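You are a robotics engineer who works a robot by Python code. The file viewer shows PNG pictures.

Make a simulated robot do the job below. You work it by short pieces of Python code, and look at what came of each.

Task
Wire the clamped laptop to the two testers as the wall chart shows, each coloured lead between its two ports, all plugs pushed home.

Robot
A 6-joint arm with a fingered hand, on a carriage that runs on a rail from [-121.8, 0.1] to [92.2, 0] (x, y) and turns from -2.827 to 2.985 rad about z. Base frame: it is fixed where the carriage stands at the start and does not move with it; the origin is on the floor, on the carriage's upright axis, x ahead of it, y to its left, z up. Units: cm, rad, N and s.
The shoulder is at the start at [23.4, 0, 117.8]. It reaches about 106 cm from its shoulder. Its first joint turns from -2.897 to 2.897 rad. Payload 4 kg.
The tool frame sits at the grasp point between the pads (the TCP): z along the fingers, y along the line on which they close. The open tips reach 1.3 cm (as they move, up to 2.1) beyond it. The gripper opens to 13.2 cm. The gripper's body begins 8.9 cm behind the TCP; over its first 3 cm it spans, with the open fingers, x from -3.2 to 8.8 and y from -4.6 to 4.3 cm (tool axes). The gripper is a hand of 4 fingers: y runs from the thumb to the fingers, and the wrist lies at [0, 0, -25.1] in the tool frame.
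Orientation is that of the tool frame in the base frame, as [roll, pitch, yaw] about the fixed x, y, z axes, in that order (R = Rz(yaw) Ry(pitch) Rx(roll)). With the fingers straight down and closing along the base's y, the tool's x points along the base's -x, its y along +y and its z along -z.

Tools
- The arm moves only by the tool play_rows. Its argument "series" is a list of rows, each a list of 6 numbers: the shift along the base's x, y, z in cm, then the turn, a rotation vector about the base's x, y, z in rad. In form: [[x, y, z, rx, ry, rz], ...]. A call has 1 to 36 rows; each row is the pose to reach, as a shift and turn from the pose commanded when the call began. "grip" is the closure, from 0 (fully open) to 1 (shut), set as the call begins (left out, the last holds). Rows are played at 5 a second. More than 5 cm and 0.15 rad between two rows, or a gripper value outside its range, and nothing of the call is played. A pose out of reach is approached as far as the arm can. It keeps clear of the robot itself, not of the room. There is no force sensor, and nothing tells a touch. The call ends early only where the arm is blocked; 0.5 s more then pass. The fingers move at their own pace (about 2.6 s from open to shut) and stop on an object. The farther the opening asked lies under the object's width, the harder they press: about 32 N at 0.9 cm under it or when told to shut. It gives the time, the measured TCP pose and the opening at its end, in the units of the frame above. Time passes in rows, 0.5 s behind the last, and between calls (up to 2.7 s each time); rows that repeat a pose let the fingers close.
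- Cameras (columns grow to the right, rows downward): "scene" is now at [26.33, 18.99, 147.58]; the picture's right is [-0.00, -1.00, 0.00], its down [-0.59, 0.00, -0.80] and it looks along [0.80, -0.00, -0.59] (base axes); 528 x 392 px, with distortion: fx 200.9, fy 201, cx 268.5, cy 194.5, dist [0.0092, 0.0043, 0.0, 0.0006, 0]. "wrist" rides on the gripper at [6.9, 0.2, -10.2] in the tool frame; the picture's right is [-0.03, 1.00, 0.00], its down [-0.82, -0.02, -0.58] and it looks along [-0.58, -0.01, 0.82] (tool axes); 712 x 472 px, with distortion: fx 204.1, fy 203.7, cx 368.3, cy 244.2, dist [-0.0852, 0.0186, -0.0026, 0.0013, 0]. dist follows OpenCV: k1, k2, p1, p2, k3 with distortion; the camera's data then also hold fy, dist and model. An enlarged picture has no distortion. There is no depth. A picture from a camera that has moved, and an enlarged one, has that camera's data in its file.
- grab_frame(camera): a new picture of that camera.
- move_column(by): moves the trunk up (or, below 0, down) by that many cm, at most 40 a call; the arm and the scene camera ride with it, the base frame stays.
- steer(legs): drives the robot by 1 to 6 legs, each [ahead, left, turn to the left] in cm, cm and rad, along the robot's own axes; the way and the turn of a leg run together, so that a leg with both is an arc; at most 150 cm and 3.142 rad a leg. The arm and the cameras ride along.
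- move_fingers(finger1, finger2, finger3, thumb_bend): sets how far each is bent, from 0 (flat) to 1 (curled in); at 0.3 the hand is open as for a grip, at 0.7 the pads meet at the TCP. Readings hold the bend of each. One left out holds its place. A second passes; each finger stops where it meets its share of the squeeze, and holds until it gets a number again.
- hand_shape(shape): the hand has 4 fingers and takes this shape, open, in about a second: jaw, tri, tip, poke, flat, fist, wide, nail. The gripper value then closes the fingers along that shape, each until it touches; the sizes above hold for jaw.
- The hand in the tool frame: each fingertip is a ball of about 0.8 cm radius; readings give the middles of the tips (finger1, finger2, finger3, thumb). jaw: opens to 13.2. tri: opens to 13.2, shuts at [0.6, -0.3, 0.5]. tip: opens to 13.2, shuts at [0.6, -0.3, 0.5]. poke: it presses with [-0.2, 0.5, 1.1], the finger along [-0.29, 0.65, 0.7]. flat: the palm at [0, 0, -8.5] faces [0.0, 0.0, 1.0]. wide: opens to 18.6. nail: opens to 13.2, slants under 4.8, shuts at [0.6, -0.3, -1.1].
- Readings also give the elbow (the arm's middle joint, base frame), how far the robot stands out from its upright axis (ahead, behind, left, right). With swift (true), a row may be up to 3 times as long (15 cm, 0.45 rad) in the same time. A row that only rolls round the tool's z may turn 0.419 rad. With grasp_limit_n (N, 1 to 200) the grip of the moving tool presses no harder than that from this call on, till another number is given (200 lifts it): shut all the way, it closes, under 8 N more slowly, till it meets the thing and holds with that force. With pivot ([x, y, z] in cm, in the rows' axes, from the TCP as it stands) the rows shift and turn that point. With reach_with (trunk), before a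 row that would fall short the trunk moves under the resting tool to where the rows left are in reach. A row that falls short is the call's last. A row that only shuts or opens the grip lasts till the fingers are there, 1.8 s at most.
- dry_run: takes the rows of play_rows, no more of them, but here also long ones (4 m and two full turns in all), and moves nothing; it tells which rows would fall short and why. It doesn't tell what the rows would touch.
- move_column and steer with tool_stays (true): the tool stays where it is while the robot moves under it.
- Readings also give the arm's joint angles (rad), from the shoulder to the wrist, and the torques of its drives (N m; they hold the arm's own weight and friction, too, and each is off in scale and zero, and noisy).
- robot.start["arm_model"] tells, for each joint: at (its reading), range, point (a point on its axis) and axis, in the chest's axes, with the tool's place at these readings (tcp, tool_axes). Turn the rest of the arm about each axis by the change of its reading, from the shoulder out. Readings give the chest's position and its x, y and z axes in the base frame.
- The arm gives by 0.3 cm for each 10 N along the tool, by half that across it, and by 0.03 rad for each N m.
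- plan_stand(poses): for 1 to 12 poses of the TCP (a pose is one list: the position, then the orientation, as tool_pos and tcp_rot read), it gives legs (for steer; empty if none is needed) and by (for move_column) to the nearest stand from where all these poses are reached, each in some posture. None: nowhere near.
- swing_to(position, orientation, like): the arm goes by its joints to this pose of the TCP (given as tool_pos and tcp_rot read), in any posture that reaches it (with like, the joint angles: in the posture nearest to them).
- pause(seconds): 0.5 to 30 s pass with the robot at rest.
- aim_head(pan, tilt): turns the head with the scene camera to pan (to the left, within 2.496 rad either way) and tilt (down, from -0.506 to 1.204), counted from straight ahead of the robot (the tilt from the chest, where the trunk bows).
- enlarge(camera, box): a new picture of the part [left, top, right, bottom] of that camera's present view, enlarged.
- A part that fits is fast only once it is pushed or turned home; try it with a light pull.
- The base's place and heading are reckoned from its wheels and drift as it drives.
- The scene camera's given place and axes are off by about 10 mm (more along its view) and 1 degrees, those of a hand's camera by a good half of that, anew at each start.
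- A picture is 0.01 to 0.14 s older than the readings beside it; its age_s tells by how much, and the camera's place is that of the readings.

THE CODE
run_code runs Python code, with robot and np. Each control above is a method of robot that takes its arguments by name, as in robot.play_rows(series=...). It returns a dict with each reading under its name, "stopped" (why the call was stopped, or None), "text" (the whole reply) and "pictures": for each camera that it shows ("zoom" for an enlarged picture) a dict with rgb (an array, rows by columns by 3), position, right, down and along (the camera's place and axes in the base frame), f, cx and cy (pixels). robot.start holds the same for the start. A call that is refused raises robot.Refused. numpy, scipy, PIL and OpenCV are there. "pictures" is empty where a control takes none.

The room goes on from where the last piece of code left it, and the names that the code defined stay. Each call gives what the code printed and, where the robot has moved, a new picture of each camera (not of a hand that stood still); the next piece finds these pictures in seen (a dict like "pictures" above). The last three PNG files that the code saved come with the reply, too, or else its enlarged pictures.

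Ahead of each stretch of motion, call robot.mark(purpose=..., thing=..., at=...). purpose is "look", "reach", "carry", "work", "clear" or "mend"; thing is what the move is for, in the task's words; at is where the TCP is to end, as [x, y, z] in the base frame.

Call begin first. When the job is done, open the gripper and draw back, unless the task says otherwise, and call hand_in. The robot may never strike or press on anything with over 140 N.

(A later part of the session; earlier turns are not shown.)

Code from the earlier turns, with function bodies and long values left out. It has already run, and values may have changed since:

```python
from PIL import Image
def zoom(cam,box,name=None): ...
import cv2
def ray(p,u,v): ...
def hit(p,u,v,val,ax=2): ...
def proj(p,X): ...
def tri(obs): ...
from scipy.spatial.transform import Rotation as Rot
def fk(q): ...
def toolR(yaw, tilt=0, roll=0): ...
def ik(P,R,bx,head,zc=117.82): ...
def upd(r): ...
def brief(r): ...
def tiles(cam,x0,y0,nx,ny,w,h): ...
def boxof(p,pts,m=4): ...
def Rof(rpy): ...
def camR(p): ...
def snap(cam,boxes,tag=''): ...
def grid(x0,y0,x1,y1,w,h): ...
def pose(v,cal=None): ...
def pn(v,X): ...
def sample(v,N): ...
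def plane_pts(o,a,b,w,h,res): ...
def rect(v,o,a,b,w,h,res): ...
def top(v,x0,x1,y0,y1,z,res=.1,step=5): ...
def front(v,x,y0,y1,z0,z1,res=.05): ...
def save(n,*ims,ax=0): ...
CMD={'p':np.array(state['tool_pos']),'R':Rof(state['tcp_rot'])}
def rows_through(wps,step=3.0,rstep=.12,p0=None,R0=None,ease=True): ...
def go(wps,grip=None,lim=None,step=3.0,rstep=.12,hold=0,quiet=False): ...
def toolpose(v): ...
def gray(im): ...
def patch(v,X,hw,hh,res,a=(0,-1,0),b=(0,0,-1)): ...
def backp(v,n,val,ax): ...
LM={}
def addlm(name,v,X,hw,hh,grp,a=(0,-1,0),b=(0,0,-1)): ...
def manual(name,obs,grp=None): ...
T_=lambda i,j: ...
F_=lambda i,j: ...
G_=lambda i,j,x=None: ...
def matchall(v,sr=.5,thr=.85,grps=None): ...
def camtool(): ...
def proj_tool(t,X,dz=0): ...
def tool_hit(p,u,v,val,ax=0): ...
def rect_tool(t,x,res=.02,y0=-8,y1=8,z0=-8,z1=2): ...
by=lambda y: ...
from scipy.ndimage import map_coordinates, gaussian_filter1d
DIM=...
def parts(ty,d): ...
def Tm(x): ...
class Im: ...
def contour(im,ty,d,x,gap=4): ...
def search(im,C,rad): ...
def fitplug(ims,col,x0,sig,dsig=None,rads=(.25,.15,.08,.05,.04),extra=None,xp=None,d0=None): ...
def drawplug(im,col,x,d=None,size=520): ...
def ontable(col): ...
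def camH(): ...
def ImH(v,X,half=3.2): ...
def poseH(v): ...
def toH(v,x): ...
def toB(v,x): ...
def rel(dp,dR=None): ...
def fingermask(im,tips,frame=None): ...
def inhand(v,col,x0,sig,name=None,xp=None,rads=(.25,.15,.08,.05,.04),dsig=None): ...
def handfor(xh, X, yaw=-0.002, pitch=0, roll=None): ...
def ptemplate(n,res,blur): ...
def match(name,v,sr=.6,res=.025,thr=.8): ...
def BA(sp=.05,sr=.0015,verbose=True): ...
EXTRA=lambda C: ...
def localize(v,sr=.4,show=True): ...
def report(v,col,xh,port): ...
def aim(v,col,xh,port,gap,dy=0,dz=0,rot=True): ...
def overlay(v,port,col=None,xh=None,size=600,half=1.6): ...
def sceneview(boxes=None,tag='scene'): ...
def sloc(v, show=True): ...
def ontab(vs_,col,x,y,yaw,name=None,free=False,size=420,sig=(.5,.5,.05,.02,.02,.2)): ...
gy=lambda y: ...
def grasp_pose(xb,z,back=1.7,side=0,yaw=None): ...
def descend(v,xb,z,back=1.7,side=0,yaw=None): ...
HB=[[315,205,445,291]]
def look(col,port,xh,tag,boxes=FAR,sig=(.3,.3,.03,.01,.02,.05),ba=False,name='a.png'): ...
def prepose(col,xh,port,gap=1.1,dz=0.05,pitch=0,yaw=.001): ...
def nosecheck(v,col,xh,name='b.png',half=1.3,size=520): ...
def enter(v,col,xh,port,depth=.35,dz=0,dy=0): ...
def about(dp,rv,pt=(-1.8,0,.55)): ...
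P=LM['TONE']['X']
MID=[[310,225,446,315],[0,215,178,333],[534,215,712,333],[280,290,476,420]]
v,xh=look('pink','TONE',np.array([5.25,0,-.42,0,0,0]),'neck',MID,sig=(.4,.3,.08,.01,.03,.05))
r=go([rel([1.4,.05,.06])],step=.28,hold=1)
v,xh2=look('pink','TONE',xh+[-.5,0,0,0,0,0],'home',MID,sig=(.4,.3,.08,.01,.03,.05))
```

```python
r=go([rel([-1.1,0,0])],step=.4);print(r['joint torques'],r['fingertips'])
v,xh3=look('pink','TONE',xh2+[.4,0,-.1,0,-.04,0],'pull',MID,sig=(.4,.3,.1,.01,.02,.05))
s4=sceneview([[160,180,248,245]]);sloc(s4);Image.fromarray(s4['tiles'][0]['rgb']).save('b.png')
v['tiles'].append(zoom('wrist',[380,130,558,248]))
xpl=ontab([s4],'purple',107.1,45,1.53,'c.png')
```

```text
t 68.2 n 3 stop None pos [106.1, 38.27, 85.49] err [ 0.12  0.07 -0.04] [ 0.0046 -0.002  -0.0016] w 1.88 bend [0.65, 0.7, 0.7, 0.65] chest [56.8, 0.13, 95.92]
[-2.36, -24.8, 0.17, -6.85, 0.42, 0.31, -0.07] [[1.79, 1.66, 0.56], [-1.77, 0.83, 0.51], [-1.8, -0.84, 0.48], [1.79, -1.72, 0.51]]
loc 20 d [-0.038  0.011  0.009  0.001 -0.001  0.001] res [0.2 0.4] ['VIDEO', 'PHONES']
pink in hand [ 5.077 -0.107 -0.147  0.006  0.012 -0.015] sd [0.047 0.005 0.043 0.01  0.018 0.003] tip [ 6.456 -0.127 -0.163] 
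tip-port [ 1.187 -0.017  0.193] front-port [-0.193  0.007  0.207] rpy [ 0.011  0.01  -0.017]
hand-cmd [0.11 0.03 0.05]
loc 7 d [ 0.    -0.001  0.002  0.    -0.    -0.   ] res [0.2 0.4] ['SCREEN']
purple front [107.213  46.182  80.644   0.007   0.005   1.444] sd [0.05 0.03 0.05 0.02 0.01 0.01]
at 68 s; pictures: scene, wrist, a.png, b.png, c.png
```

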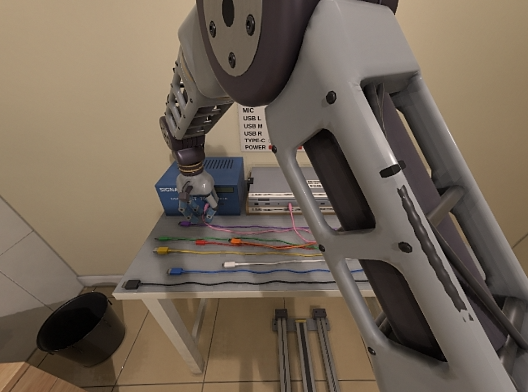

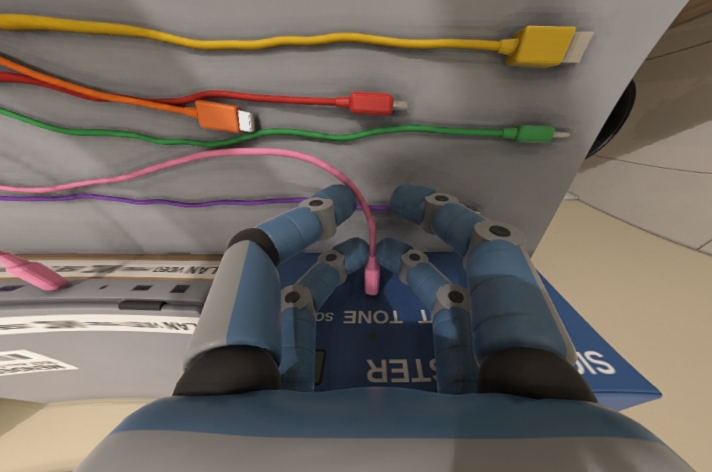

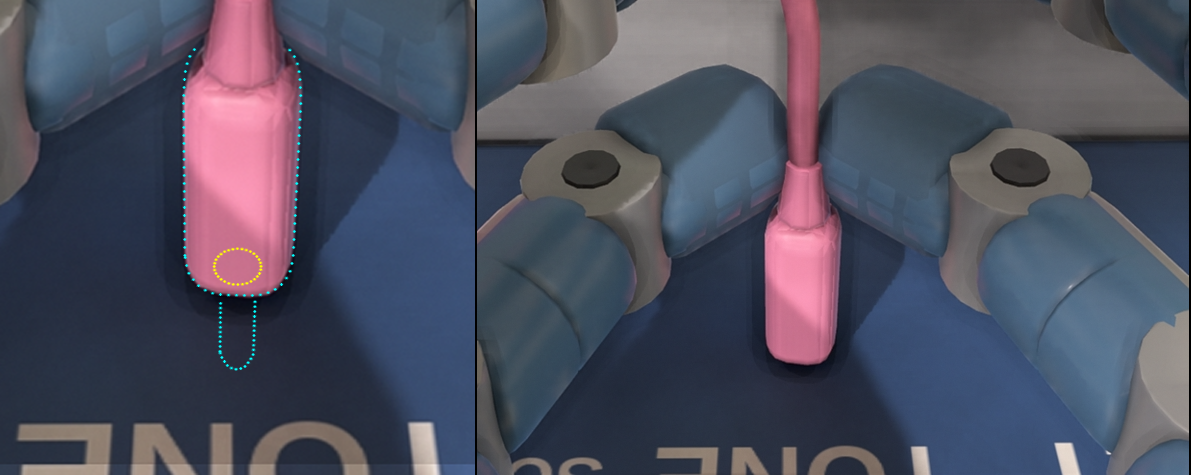

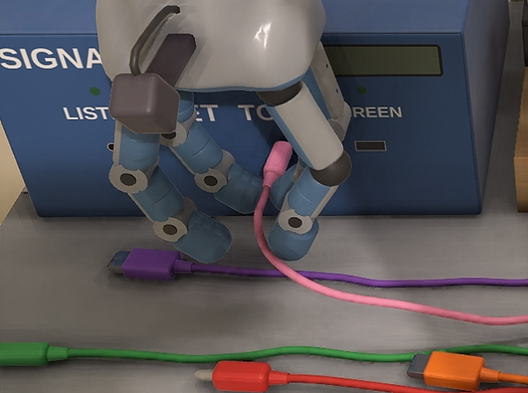

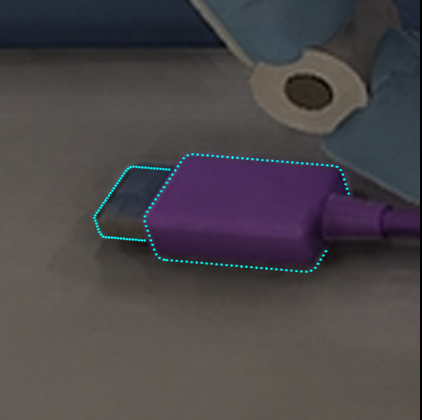

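```python
robot.mark(purpose='clear',thing='pink lead, plug in TONE',at=[105,38.3,89])
r=go([rel([0,0,0]),rel([0,0,0])],grip=gy(1.7),quiet=True)
pg,Rg=grasp_pose(xpl,84.3,side=1.85,yaw=1.52);print(pg)
robot.mark(purpose='reach',thing='purple lead, left plug',at=pg.round(1).tolist())
r=go([(CMD['p']+[-.6,0,2.8],CMD['R'],1.5),([104.3,41,89],toolR(.8)),(pg+[-.4,.3,3.6],Rg),(pg,Rg,1.6)],rstep=.14)
r=robot.move_fingers(finger3=by(3.6),thumb_bend=by(2.8));brief(r);print(r['fingertips'])
p1=snap('wrist',[[280,175,430,275],[0,100,267,277],[0,230,267,407]],'purpleL pre');localize(p1)
xp2=ontab([p1],'purple',*(xpl[:2]-1.3*np.array([np.cos(xpl[5]),np.sin(xpl[5])])),xpl[5]);print(toH(p1,xp2).round(2),poseH(p1)[0]-CMD['p'])
im=Im(p1,xp2[:3],half=3);save('a.png',drawplug(im,'purple',xp2,size=475),p1['tiles'][0]['rgb'],ax=1)
sb=zoom('scene',[160,180,248,245],'b.png')
```

```text
[105.05873318  42.79180309  84.3       ]
t 73.1 n 17 stop None pos [105.03, 42.62, 84.18] err [-0.03 -0.17 -0.12] [-0.0028  0.0037 -0.0014] w 1.75 bend [0.65, 0.64, 0.64, 0.65] chest [56.78, 0.13, 95.92]
t 74.4 stop None pos [104.97, 42.8, 84.09] rot [3.139, -0.003, -1.622] w 2.98 bend [0.65, 0.64, 0.53, 0.58] chest [56.77, 0.14, 95.92]
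[[1.79, 1.66, 0.56], [-1.77, 1.74, 0.43], [-1.81, -3.6, 0.56], [1.86, -2.79, 0.49]]
loc 2 d [ 0.075 -0.163 -0.076  0.002  0.     0.001] res [0.7 0.7] []
purple front [107.449  46.128  80.65   -0.002   0.031   1.443] sd [0.01 0.03 0.04 0.01 0.01 0.  ] 
[ 3.52 -2.4  -3.59 -0.    0.03 -0.08] [-0.17365898 -0.04135551 -0.03847802]
at 74 s; pictures: scene, wrist, a.png, b.png
```

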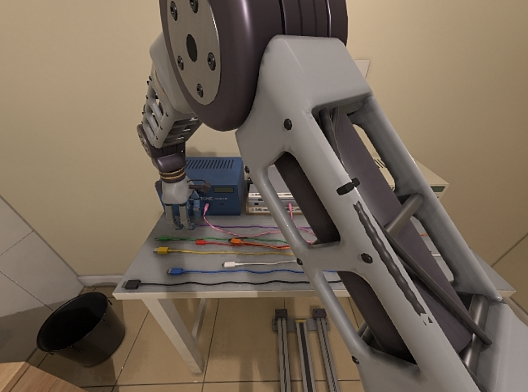

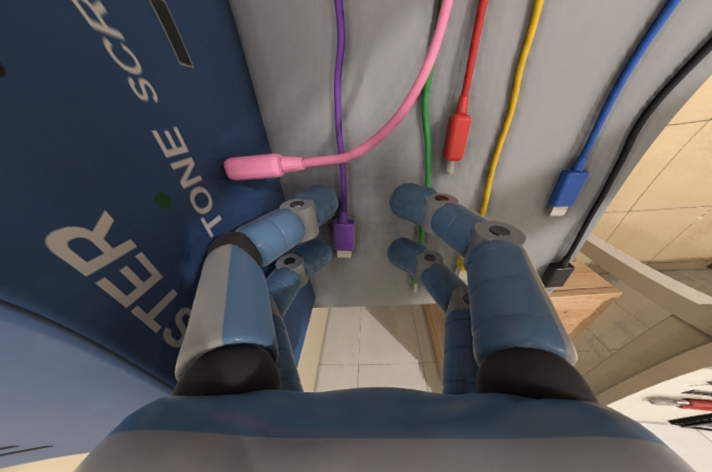

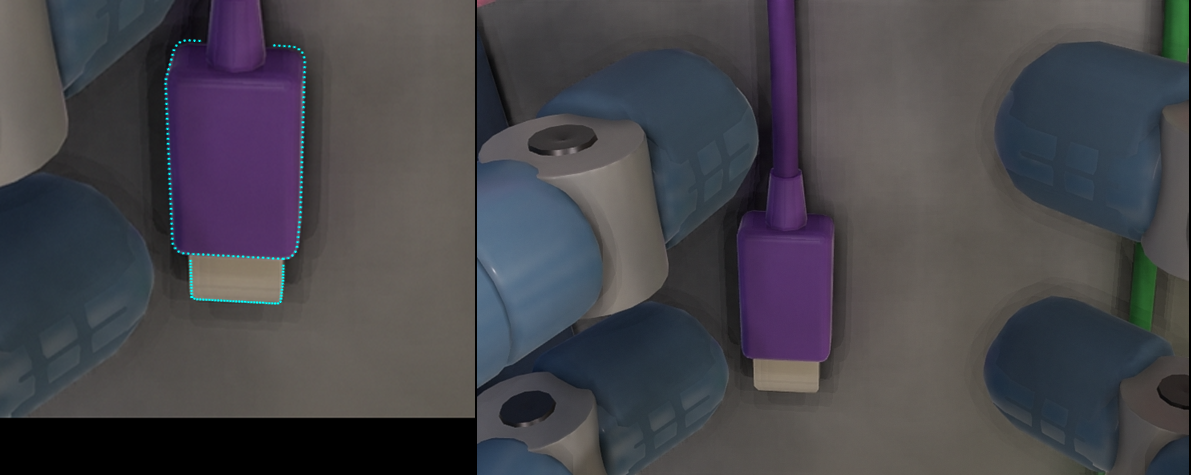

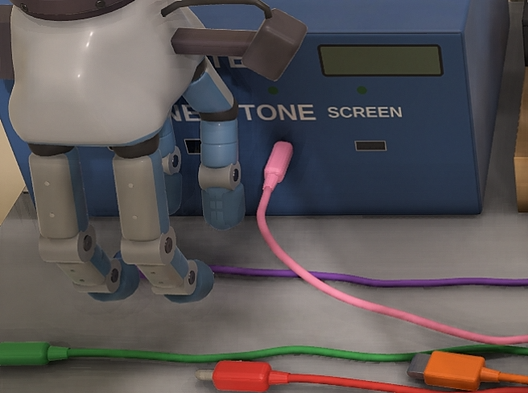

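```python
r=robot.move_fingers(finger3=by(4.15),thumb_bend=by(3.2));upd(r);print(r['fingertips'])
r=go([rel([.05,-.05,-1.6]),rel([.05,-.05,-2.85])],step=.8);print(r['joint torques'],r['fingertips'])
g0=snap('wrist',[[270,195,420,295]],'purpleL down');Image.fromarray(g0['tiles'][0]['rgb']).save('b.png')
r=robot.move_fingers(finger3=by(1.65),thumb_bend=by(1.1));brief(r);print(r['joint torques'],r['fingertips'])
g1=snap('wrist',[[300,195,450,295]],'purpleL swept');Image.fromarray(g1['tiles'][0]['rgb']).save('a.png')
```

```text
[[1.79, 1.66, 0.56], [-1.77, 1.74, 0.43], [-1.84, -4.04, 0.36], [1.76, -3.12, 0.52]]
t 76.9 n 5 stop None pos [104.76, 42.97, 81.69] err [-0.35  0.23  0.24] [-0.0011 -0.0236  0.0066] w 3.28 bend [0.65, 0.64, 0.51, 0.56] chest [56.73, 0.12, 95.94]
[5.35, -23.54, 0.11, -9.22, -1.49, -2.08, 0.11] [[1.79, 1.66, 0.56], [-1.77, 1.74, 0.43], [-1.77, -4.07, 0.44], [1.76, -3.12, 0.52]]
t 78.1 stop None pos [104.86, 42.76, 81.46] rot [-3.141, 0.0, -1.62] w 1.33 bend [0.65, 0.65, 0.62, 0.68] chest [56.78, 0.13, 95.92]
[-0.62, -25.44, 0.24, -7.03, -0.01, 0.02, -0.12] [[1.79, 1.66, 0.56], [-1.77, 1.74, 0.43], [-1.78, -2.17, 0.52], [1.84, -1.08, 0.5]]
at 78 s; pictures: scene, wrist, b.png, a.png
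```

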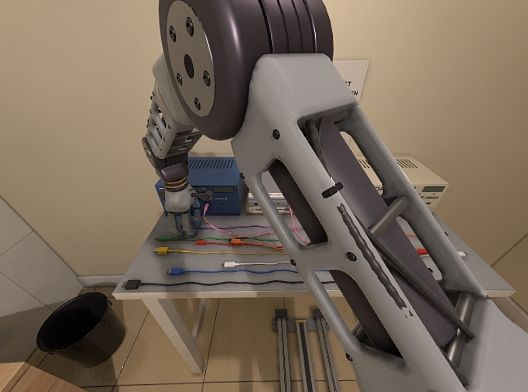

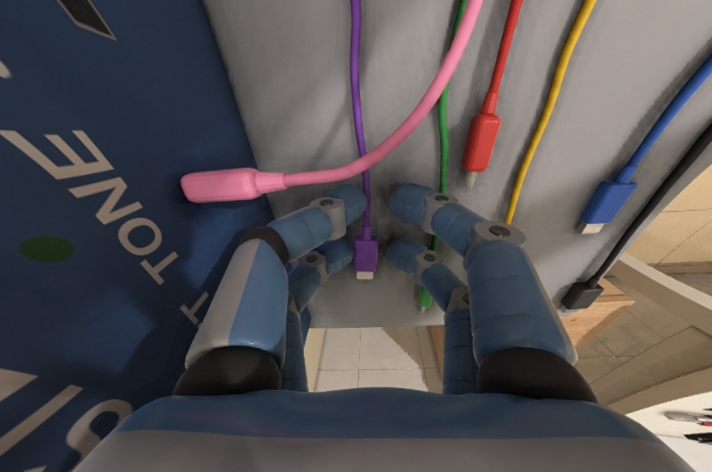

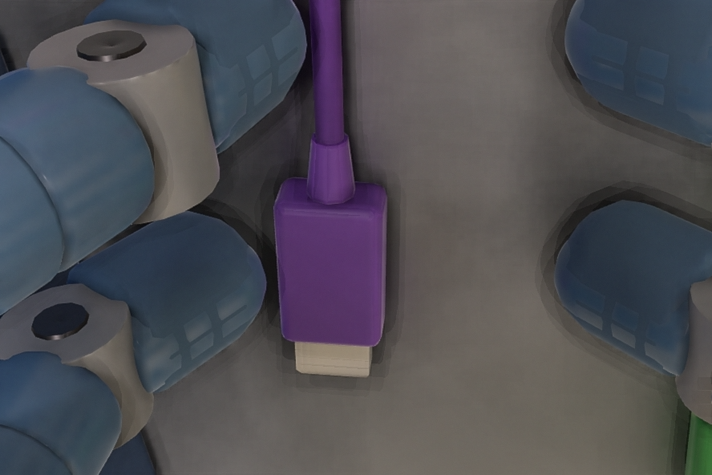

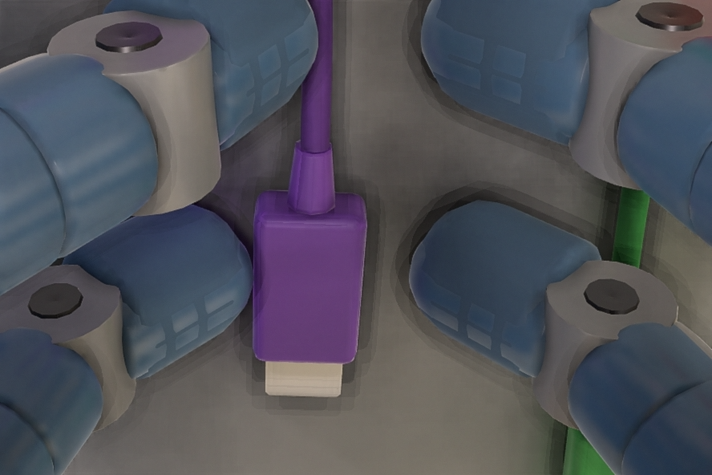

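```python
g1['tiles']+= [zoom('wrist',b) for b in [[0,60,267,237],[0,200,267,377]]]
localize(g1)
for dd in ([2.61,1.55,.98,.165,.92,1.15,.42],[2.6,1.6,.9,.165,.92,1.2,.45]):
    DIM['usb']=dd
    xh=inhand(g1,'purple',[3.6,-.65,-.85,0,0,-.03],[.4,.4,.4,.01,.005,.1],'a.png',rads=(.4,.25,.15,.08,.05,.04));print(toB(g1,xh).round(2))
xh=inhand(g1,'purple',xh,[.4,.4,.4,.01,.005,.1],'b.png',dsig=[.001,.05,.1,.05,.05,.05,.03]);print(toB(g1,xh).round(2),poseH(g1)[0].round(2))
```

```text
loc 1 d [-0.018  0.074 -0.023 -0.    -0.    -0.001] res [0.1 0.1] []
purple in hand [ 3.234 -0.652 -0.735 -0.003 -0.    -0.053] sd [0.029 0.005 0.03  0.007 0.004 0.003] tip [ 4.153 -0.7   -0.734] 
[105.86  46.02  80.84  -0.    -0.     1.47]
purple in hand [ 3.487 -0.669 -1.005  0.    -0.    -0.055] sd [0.025 0.004 0.025 0.008 0.005 0.002] tip [ 4.405 -0.72  -1.005] 
[105.9   46.28  80.57  -0.    -0.     1.46]
purple in hand [ 3.369 -0.664 -0.871 -0.005 -0.001 -0.055] sd [0.095 0.006 0.125 0.007 0.005 0.002] tip [ 4.274 -0.714 -0.871] [2.6   1.575 0.989 0.188 0.907 1.196 0.448]
[105.88  46.16  80.7   -0.01  -0.     1.46] [105.05  42.83  81.56]
at 78 s; pictures: a.png, b.png
```

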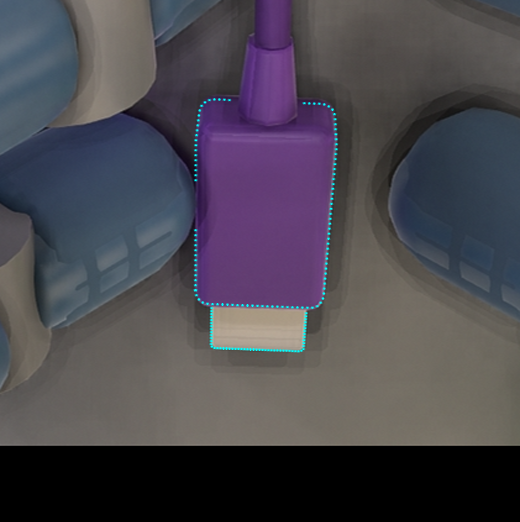

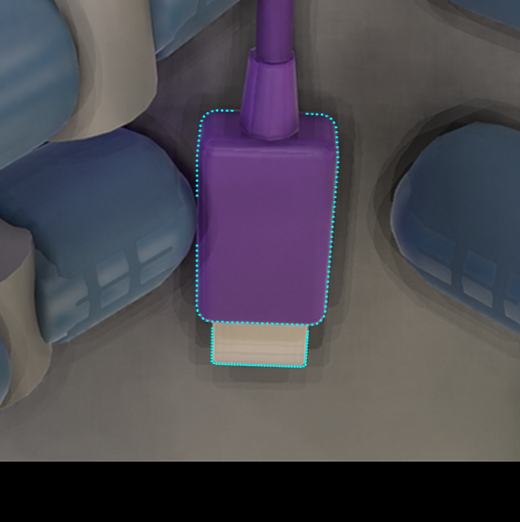

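```python
DIM['usb']=[2.6,1.58,.99,.185,.91,1.195,.45]
r=go([rel([-.02,-.25,-.25])],step=.8);print(r['joint torques'],r['fingertips'])
r=robot.move_fingers(finger2=.7,finger3=.7,thumb_bend=by(1.6));brief(r);print(r['joint torques'],r['fingertips'])
g2=snap('wrist',HB+[[0,60,267,237],[0,200,267,377]],'purpleL grip');localize(g2)
xh=inhand(g2,'purple',[3.55,-.2,-.75,0,0,-.03],[.4,.4,.3,.02,.01,.1],'b.png',rads=(.4,.25,.15,.08,.05,.04));print(toB(g2,xh).round(2),poseH(g2)[0].round(2))
save('a.png',g2['tiles'][0]['rgb'])
```

```text
t 78.9 n 1 stop None pos [105.14, 42.79, 81.47] err [0.05 0.3  0.27] [ 0.0046 -0.0078  0.0016] w 1.33 bend [0.65, 0.65, 0.64, 0.68] chest [56.78, 0.12, 95.93]
[-1.71, -21.77, 0.1, -3.52, 0.25, 0.96, -0.09] [[1.79, 1.66, 0.56], [-1.77, 1.74, 0.43], [-1.89, -1.8, 0.49], [1.84, -1.08, 0.5]]
t 80.0 stop None pos [105.08, 42.61, 81.59] rot [-3.137, 0.007, -1.621] w 1.82 bend [0.65, 0.66, 0.65, 0.65] chest [56.75, 0.12, 95.93]
[-1.11, -18.4, 0.4, -3.56, 0.11, 0.19, -0.17] [[1.79, 1.66, 0.56], [-1.87, 1.18, 0.82], [-1.88, -1.58, 0.77], [1.8, -1.59, 0.51]]
loc 2 d [-0.029 -0.098 -0.138  0.001 -0.001  0.   ] res [0.4 0.4] []
purple in hand [ 3.587 -0.086 -1.293 -0.001  0.039  0.029] sd [0.022 0.003 0.025 0.008 0.005 0.002] tip [ 4.496 -0.06  -1.328] 
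[105.28  46.21  80.53  -0.01   0.03   1.55] [105.01  42.62  81.79]
at 80 s; pictures: scene, wrist, b.png, a.png
```

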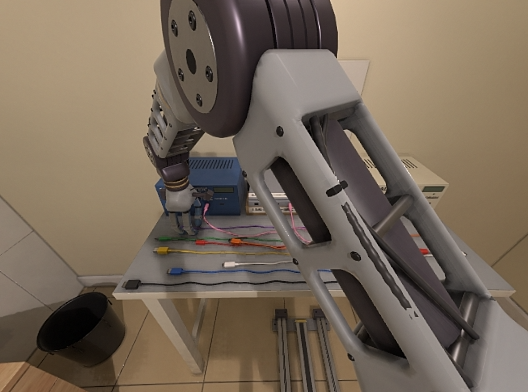

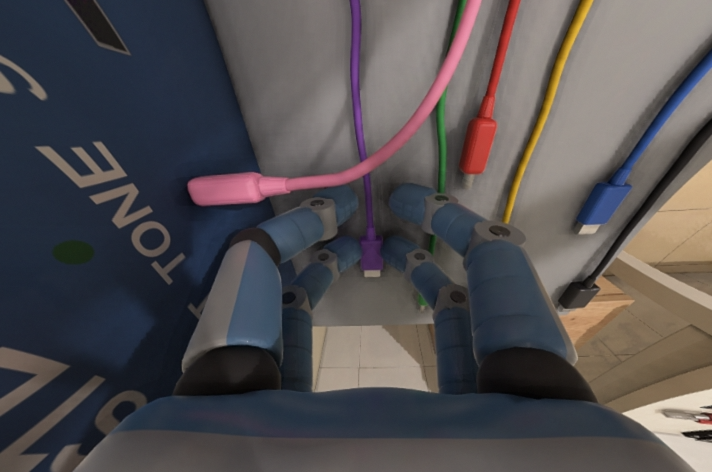

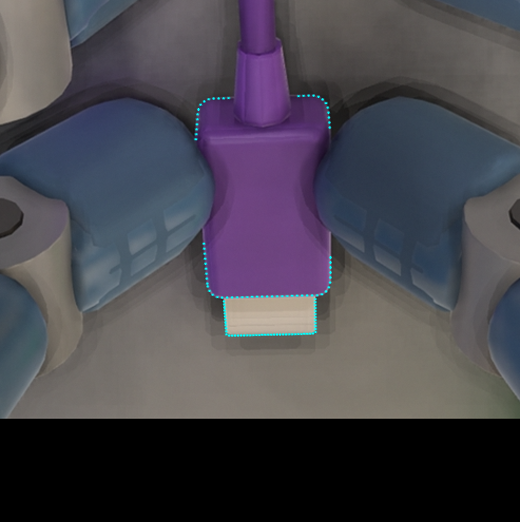

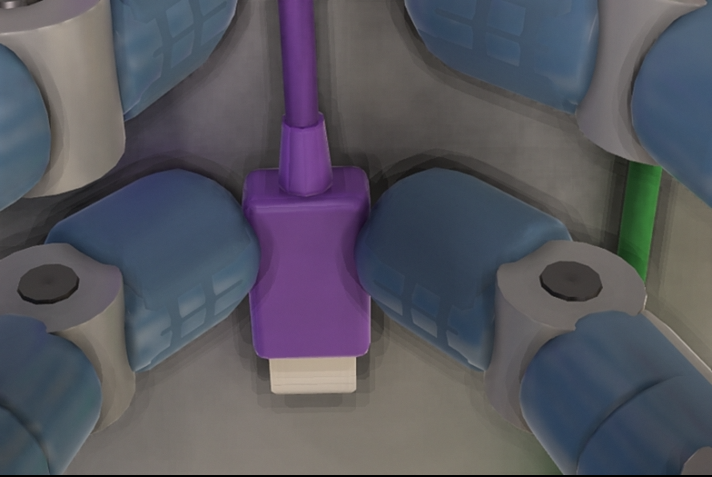

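```python
robot.mark(purpose='carry',thing='purple lead, left plug, to USB R',at=[105.5,0.8,86.4])
r=go([rel([0,.2,1.2]),rel([-1.0,.5,3.2])],step=.9);print(r['fingertips'])
g3=snap('wrist',HB,'purpleL lift');xh=inhand(g3,'purple',xh,[.3,.3,.3,.03,.05,.1],'b.png')
save('a.png',g3['tiles'][0]['rgb'])
s5=sceneview([[150,185,238,250]]);sloc(s5);Image.fromarray(s5['tiles'][0]['rgb']).save('c.png')
```

```text
t 81.4 n 5 stop None pos [103.92, 43.08, 84.46] err [-0.17  0.09  0.06] [ 0.0009 -0.0026  0.0016] w 1.82 bend [0.65, 0.66, 0.66, 0.65] chest [56.78, 0.13, 95.92]
[[1.79, 1.66, 0.56], [-1.8, 1.28, 0.82], [-1.85, -1.33, 0.84], [1.8, -1.59, 0.51]]
purple in hand [ 3.602 -0.021 -1.382 -0.083  0.031  0.031] sd [0.027 0.003 0.031 0.009 0.006 0.003] tip [ 4.511  0.007 -1.41 ] 
loc 10 d [ 0.009  0.001 -0.01  -0.     0.     0.   ] res [0.3 0.7] ['SCREEN']
at 81 s; pictures: scene, wrist, b.png, a.png, c.png
```

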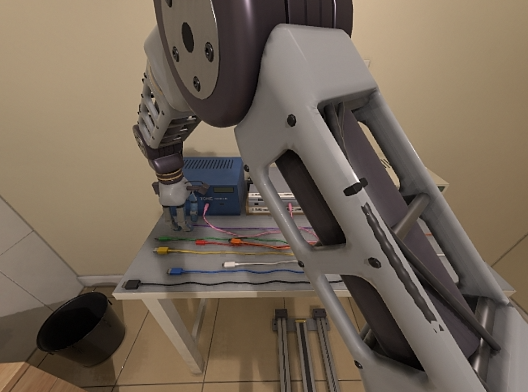

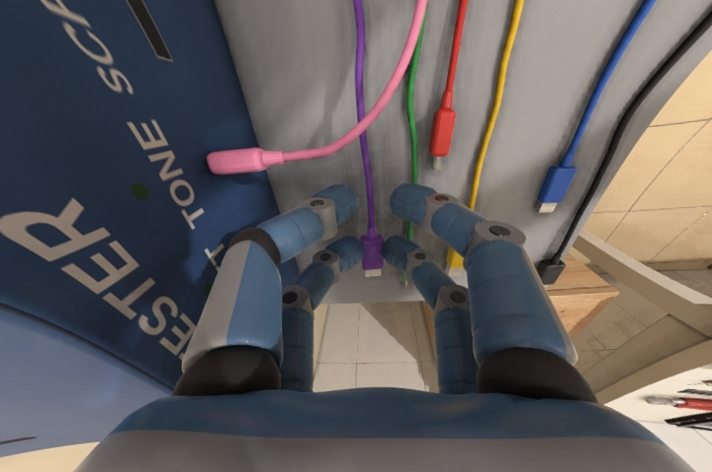

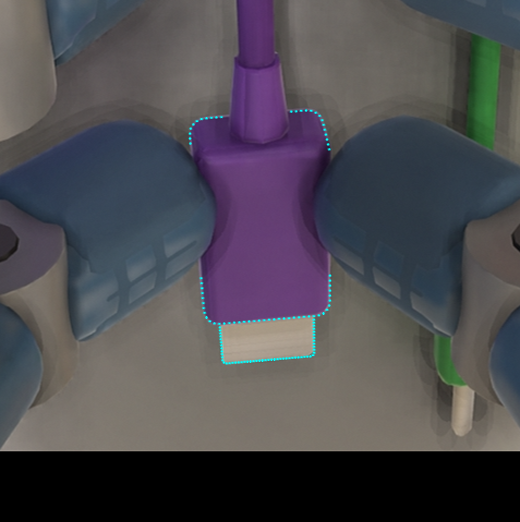

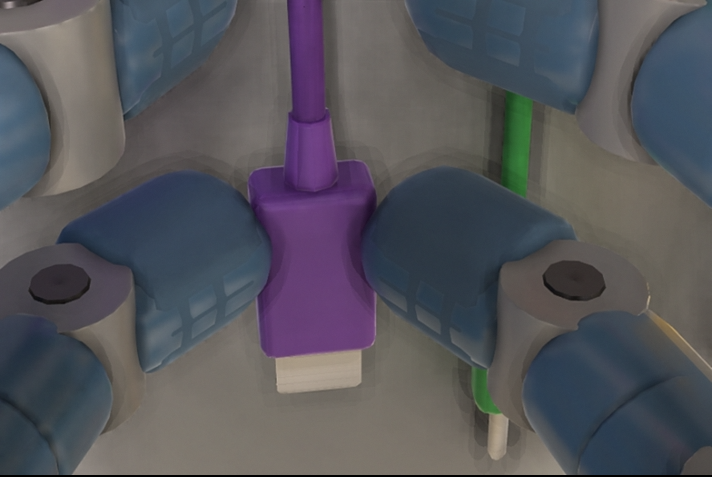

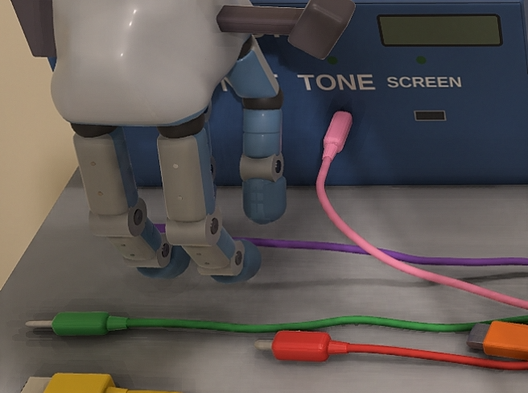

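```python
pe,Re=prepose('purple',xh,'USBR',gap=1.3,dz=.1);print(pe)
r=go([([103,41.5,87],toolR(1.4),1.5),([100.3,34,89.5],toolR(.95),2.5),([99,22,90],toolR(.42),2.8),([100.3,9,89.3],toolR(.1),2.8),(pe+[-3,2.0,1.0],Re,2.2),(pe+[-1.4,0,0],Re,1.5),(pe,Re,.8)],rstep=.11)
print(r['fingertips'])
v,xh=look('purple','USBR',xh,'pre',sig=(.3,.3,.2,.1,.05,.1),ba=1)
nosecheck(v,'purple',xh)
```

```text
[105.48883012   0.73162867  86.62169652]
t 87.3 n 26 stop None pos [105.46, 0.88, 86.52] err [-0.03  0.15 -0.1 ] [-0.0019 -0.0006 -0.0001] w 1.82 bend [0.65, 0.66, 0.66, 0.65] chest [56.78, 0.13, 95.92]
[[1.79, 1.66, 0.56], [-1.8, 1.28, 0.82], [-1.82, -1.3, 0.78], [1.8, -1.59, 0.51]]
loc 26 d [ 0.009 -0.039  0.011  0.001 -0.002 -0.   ] res [0.6 1.9] ['LAN', 'VIDEO', 'USBR', 'SUPPLY', 'FAST']
purple in hand [ 3.578  0.001 -1.426 -0.134  0.044  0.014] sd [0.028 0.003 0.03  0.008 0.005 0.002] tip [ 4.487  0.014 -1.466] 
tip-port [-1.305 -0.001 -0.023] front-port [-2.215  0.014 -0.012] rpy [-0.05   0.012 -0.016]
hand-cmd [ 0.01  0.03 -0.08]
at 87 s; pictures: scene, wrist, a.png, b.png
```

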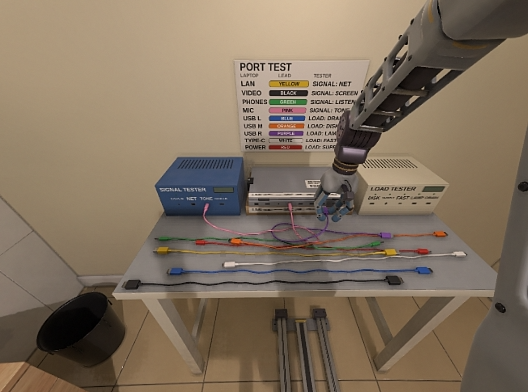

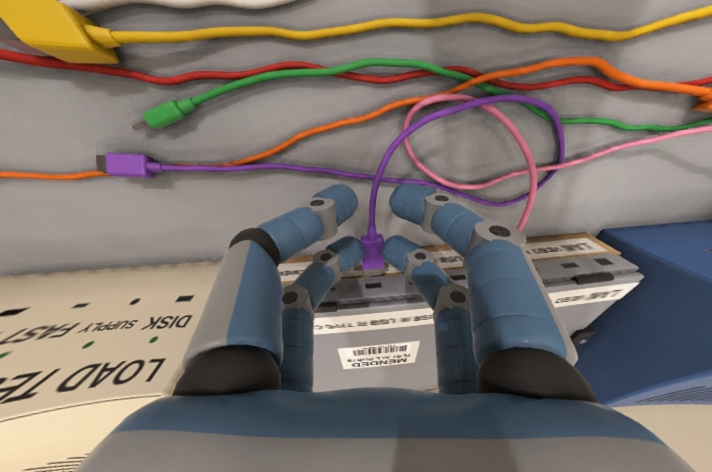

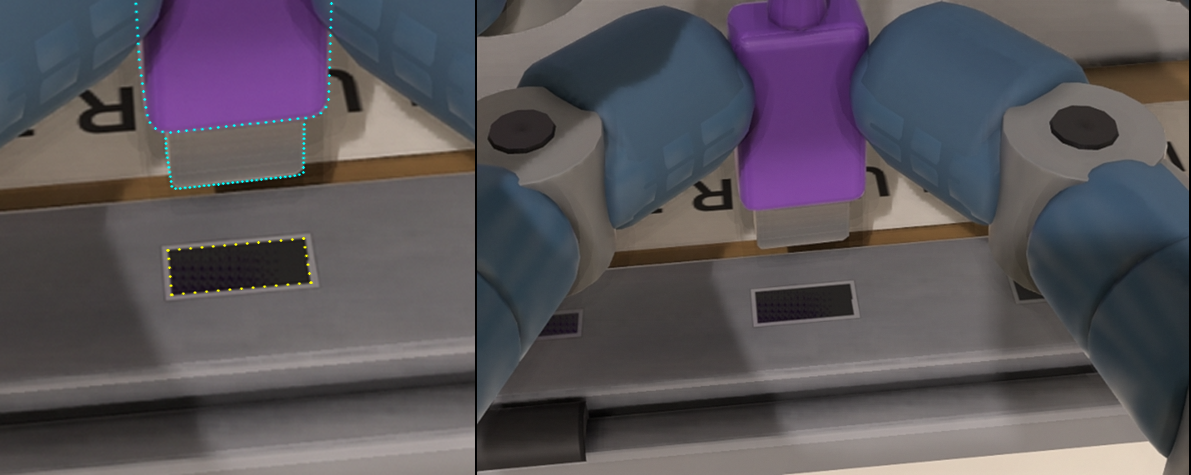

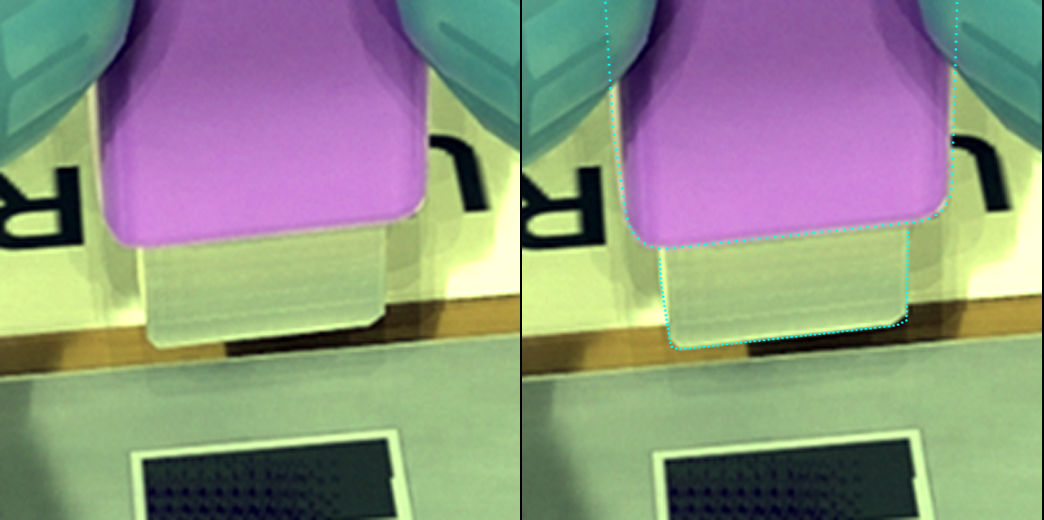

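```python
def scenebox(X,w=88,h=65.3):
    u=proj(seen['scene'],X);return [u[0]-w/2,u[1]-h/2,u[0]+w/2,u[1]+h/2]
def scheck(v,col,xh,name='c.png',more=True):
    xb=toB(v,xh);b=scenebox(xb[:3]);s=snap('scene',[b]+([[b[0]+70,b[1]-8,b[2]+70,b[3]-8],[b[0]-70,b[1]-8,b[2]-70,b[3]-8]] if more else []),'scene');localize(s,.5)
    im=Im(s,xb[:3]-[.8,0,0],half=2.8);save(name,cv2.resize(im.rgb,(520,520),interpolation=cv2.INTER_CUBIC),drawplug(im,col,xb),ax=1);return s
s=scheck(v,'purple',xh)
```

```text
loc 62 d [-0.006  0.002  0.035  0.     0.     0.   ] res [0.3 0.9] ['SCREEN', 'LAN', 'VIDEO', 'PHONES', 'USBL', 'USBM', 'TYPEC', 'DISK', 'SUPPLY', 'FAST', 'LAMP', 'DRAIN']
at 87 s; pictures: c.png
```

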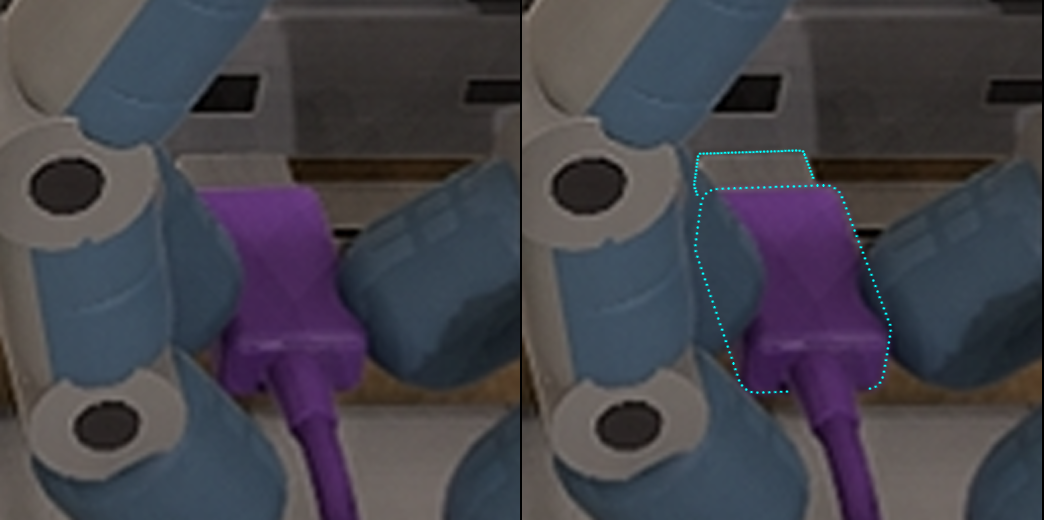

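```python
HUE=dict(pink=2,purple=-42,orange=52,red=36,yellow=84,green=140,blue=-72)
def colmask(lab,col):
    L=lab[...,0];a=lab[...,1]/1.5;b=lab[...,2]/1.5;c=np.hypot(a,b)
    if col=='black': return (L<30)&(c<9)&(b>-3.5)
    if col=='white': return (L>58)&(c<24)&(b>-3)
    d=np.abs((np.degrees(np.arctan2(b,a))-HUE[col]+180)%360-180);return (d<(17 if col=='blue' else 22))&(c>(24 if col=='blue' else 15))
_search0=search;CUR={'col':None}
def search(im,C,rad):
    off,w=_search0(im,C,rad)
    if len(C) and CUR['col']:
        if getattr(im,'cm',None) is None: im.cm=colmask(im.lab,CUR['col']).astype(np.float32)
        Q=np.array([c[4]+c[5]*(o-max(2.5,.06*im.scale)) for c,o in zip(C,off)]);k=np.array([c[0] for c in C])
        ins=map_coordinates(im.cm,[Q[:,1],Q[:,0]],order=1);w=w*np.where(k==0,ins,1)
        if CUR.get('nonose'): w=w*(k==0)
    return off,w
_fit0=fitplug
def fitplug(ims,col,*a,**k):
    CUR['col']=col;return _fit0(ims,col,*a,**k)
def joint(v,s,col,xh,dsig=None,name='c.png',sig=(.3,.3,.3,.1,.1,.1)):
    xb=toB(v,xh);iw=Im(v,xb[:3]-[.7,0,0],half=3.2);fingermask(iw,v['tips'],poseH(v));isc=Im(s,xb[:3]-[.8,0,0],half=2.8)
    x,d,sd=fitplug([iw,isc],col,xb,sig,dsig,rads=(.12,.08,.06,.05));h=toH(v,x)
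    print('joint',h.round(3),'sd',sd[:6].round(3),d.round(3));save(name,drawplug(iw,col,x,d),drawplug(isc,col,x,d),ax=1);return h,d
h,d=joint(v,s,'purple',xh,dsig=[.03,.04,.05,.03,.03,.03,.02]);report(v,'purple',h,'USBR')
h2,d2=joint(v,s,'purple',xh,name='b.png');report(v,'purple',h2,'USBR')
```

```text
joint [ 3.578 -0.001 -1.425 -0.137  0.042  0.014] sd [0.023 0.003 0.022 0.008 0.012 0.002] [2.616 1.559 0.985 0.181 0.904 1.196 0.452]
tip-port [-1.305 -0.002 -0.02 ] front-port [-2.215  0.012 -0.011] rpy [-0.052  0.01  -0.016]
joint [ 3.585  0.    -1.435 -0.136  0.043  0.015] sd [0.014 0.003 0.014 0.008 0.004 0.002] [2.6   1.58  0.99  0.185 0.91  1.195 0.45 ]
tip-port [-1.298 -0.    -0.031] front-port [-2.208  0.013 -0.021] rpy [-0.052  0.011 -0.015]
at 87 s; pictures: c.png, b.png
```

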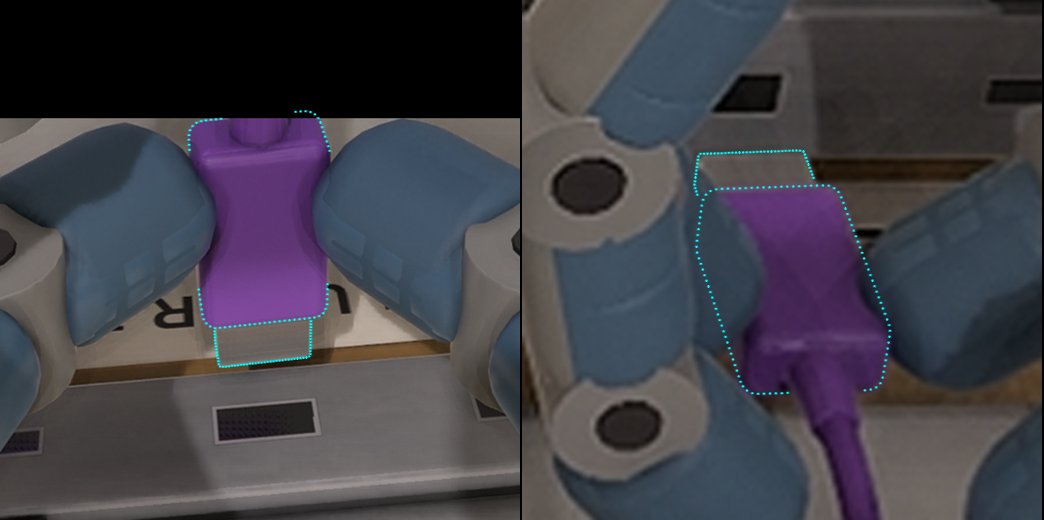

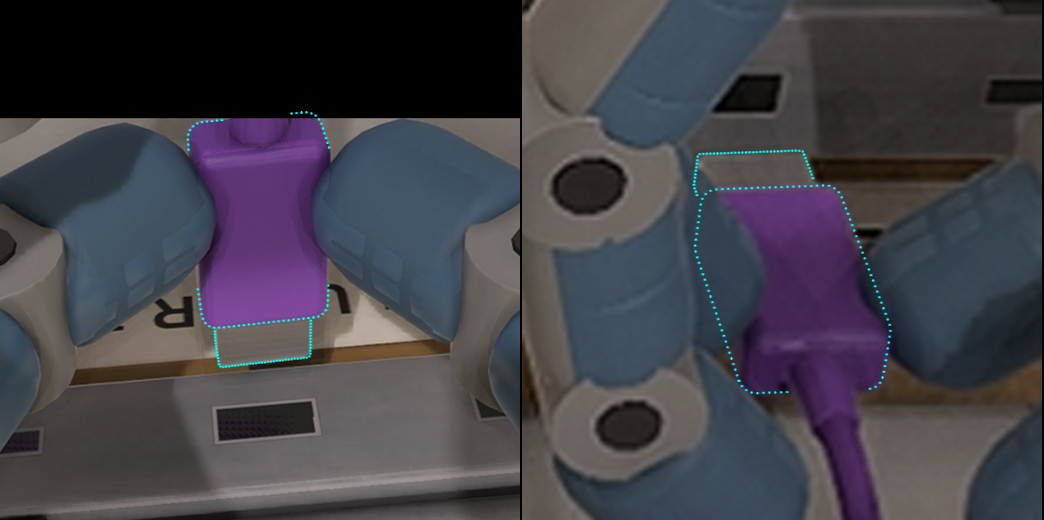

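```python
DIM['usb']=[2.61,1.565,.985,.18,.905,1.196,.45];xh=h
robot.mark(purpose='work',thing='purple lead, plug into USB R',at=[107.8,.8,86.6])
def enter(v,col,xh,port,depth=.35,dz=0,dy=0,lead=.5):
    w=aim(v,col,xh,port,lead,dy,dz);print('corr',(w[0]-CMD['p']).round(2),Rot.from_matrix(w[1]@CMD['R'].T).as_rotvec().round(3))
    r=go([w,(w[0]+[lead+depth,0,0],w[1])],step=.45,rstep=.04);print(r['joint torques']);return r
r=enter(v,'purple',xh,'USBR',.35)
v,xh=look('purple','USBR',xh,'enter',MID,sig=(.3,.3,.03,.05,.02,.05))
```

```text
corr [ 0.8  -0.14 -0.03] [ 0.052 -0.01   0.017]
t 88.3 n 4 stop None pos [107.19, 0.7, 86.73] err [0.05 0.11 0.14] [ 0.0004 -0.0016 -0.0001] w 1.82 bend [0.65, 0.7, 0.71, 0.65] chest [56.78, 0.13, 95.92]
[-1.18, -17.73, 0.32, -6.46, -0.02, -0.05, -0.06]
loc 18 d [ 0.035  0.049  0.12  -0.001  0.001  0.   ] res [0.3 0.8] ['LAN', 'VIDEO', 'DISK', 'SUPPLY', 'FAST']
purple in hand [ 3.851 -0.018 -1.423 -0.139  0.041  0.016] sd [0.036 0.079 0.03  0.036 0.02  0.037] tip [ 4.755 -0.003 -1.46 ] 
tip-port [ 0.689 -0.026  0.267] front-port [-0.216 -0.029  0.264] rpy [-0.003 -0.003  0.003]
hand-cmd [0.07 0.02 0.17]
at 88 s; pictures: scene, wrist, a.png
```

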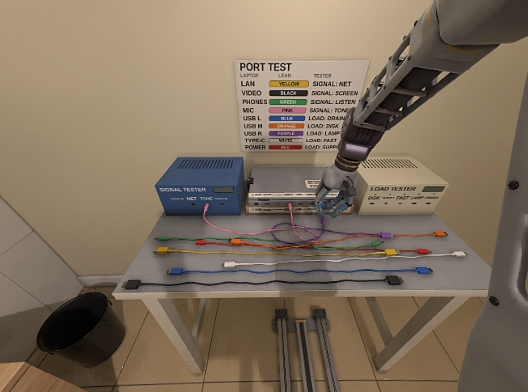

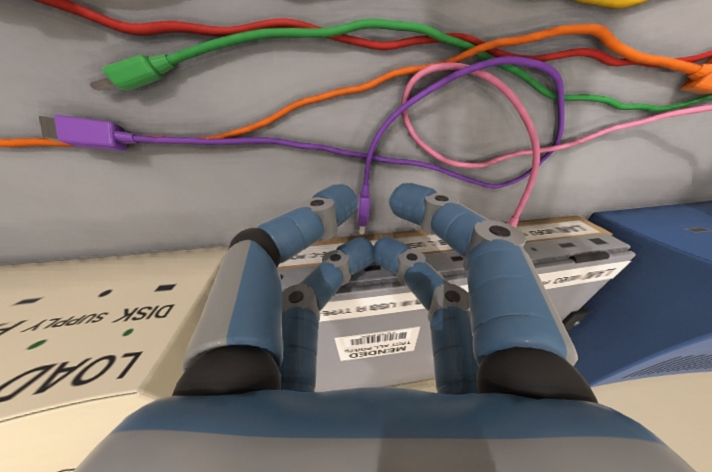

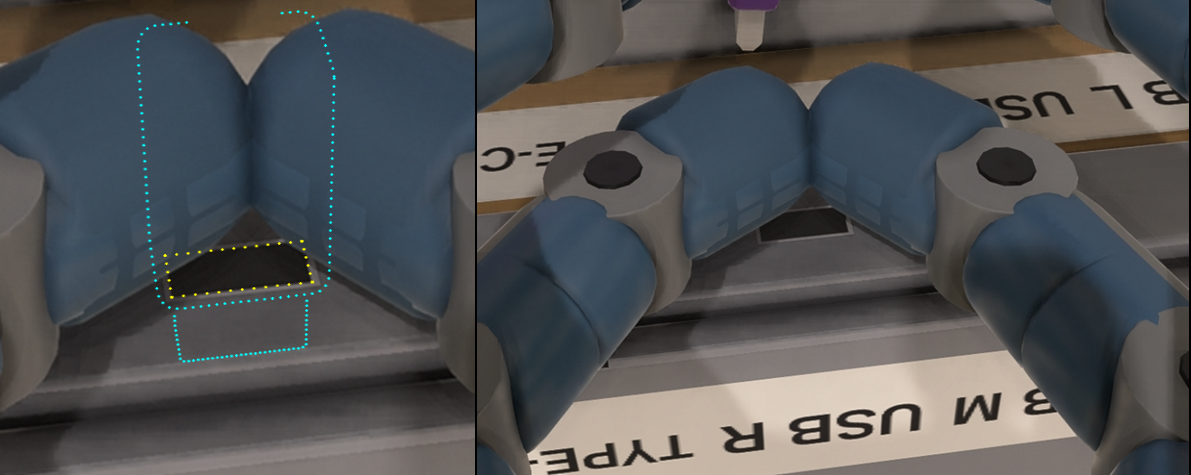

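```python
s6=sceneview(grid(110,170,490,295,88,65.3));sloc(s6)
save('a.png',top(s6,83,114,-42,60,80.6,.08))
v['tiles']+=[zoom('wrist',b) for b in [[300,150,450,250],[10,70,188,188]]]
save('b.png',v['tiles'][-2]['rgb'],v['tiles'][-1]['rgb'],ax=1)
save('c.png',top(s6,95,113,-22,22,80.6,.035,2))
print(r['fingertips'])
```

```text
loc 84 d [ 0.025 -0.01   0.016 -0.    -0.     0.   ] res [0.2 0.6] ['LISTEN', 'NET', 'SCREEN', 'LAN', 'VIDEO', 'PHONES', 'USBL', 'USBM', 'DISK', 'SUPPLY', 'FAST', 'LAMP', 'DRAIN']
[[1.79, 1.66, 0.56], [-1.81, 0.63, 0.56], [-1.71, -0.6, 0.46], [1.8, -1.59, 0.51]]
at 88 s; pictures: a.png, b.png, c.png
```

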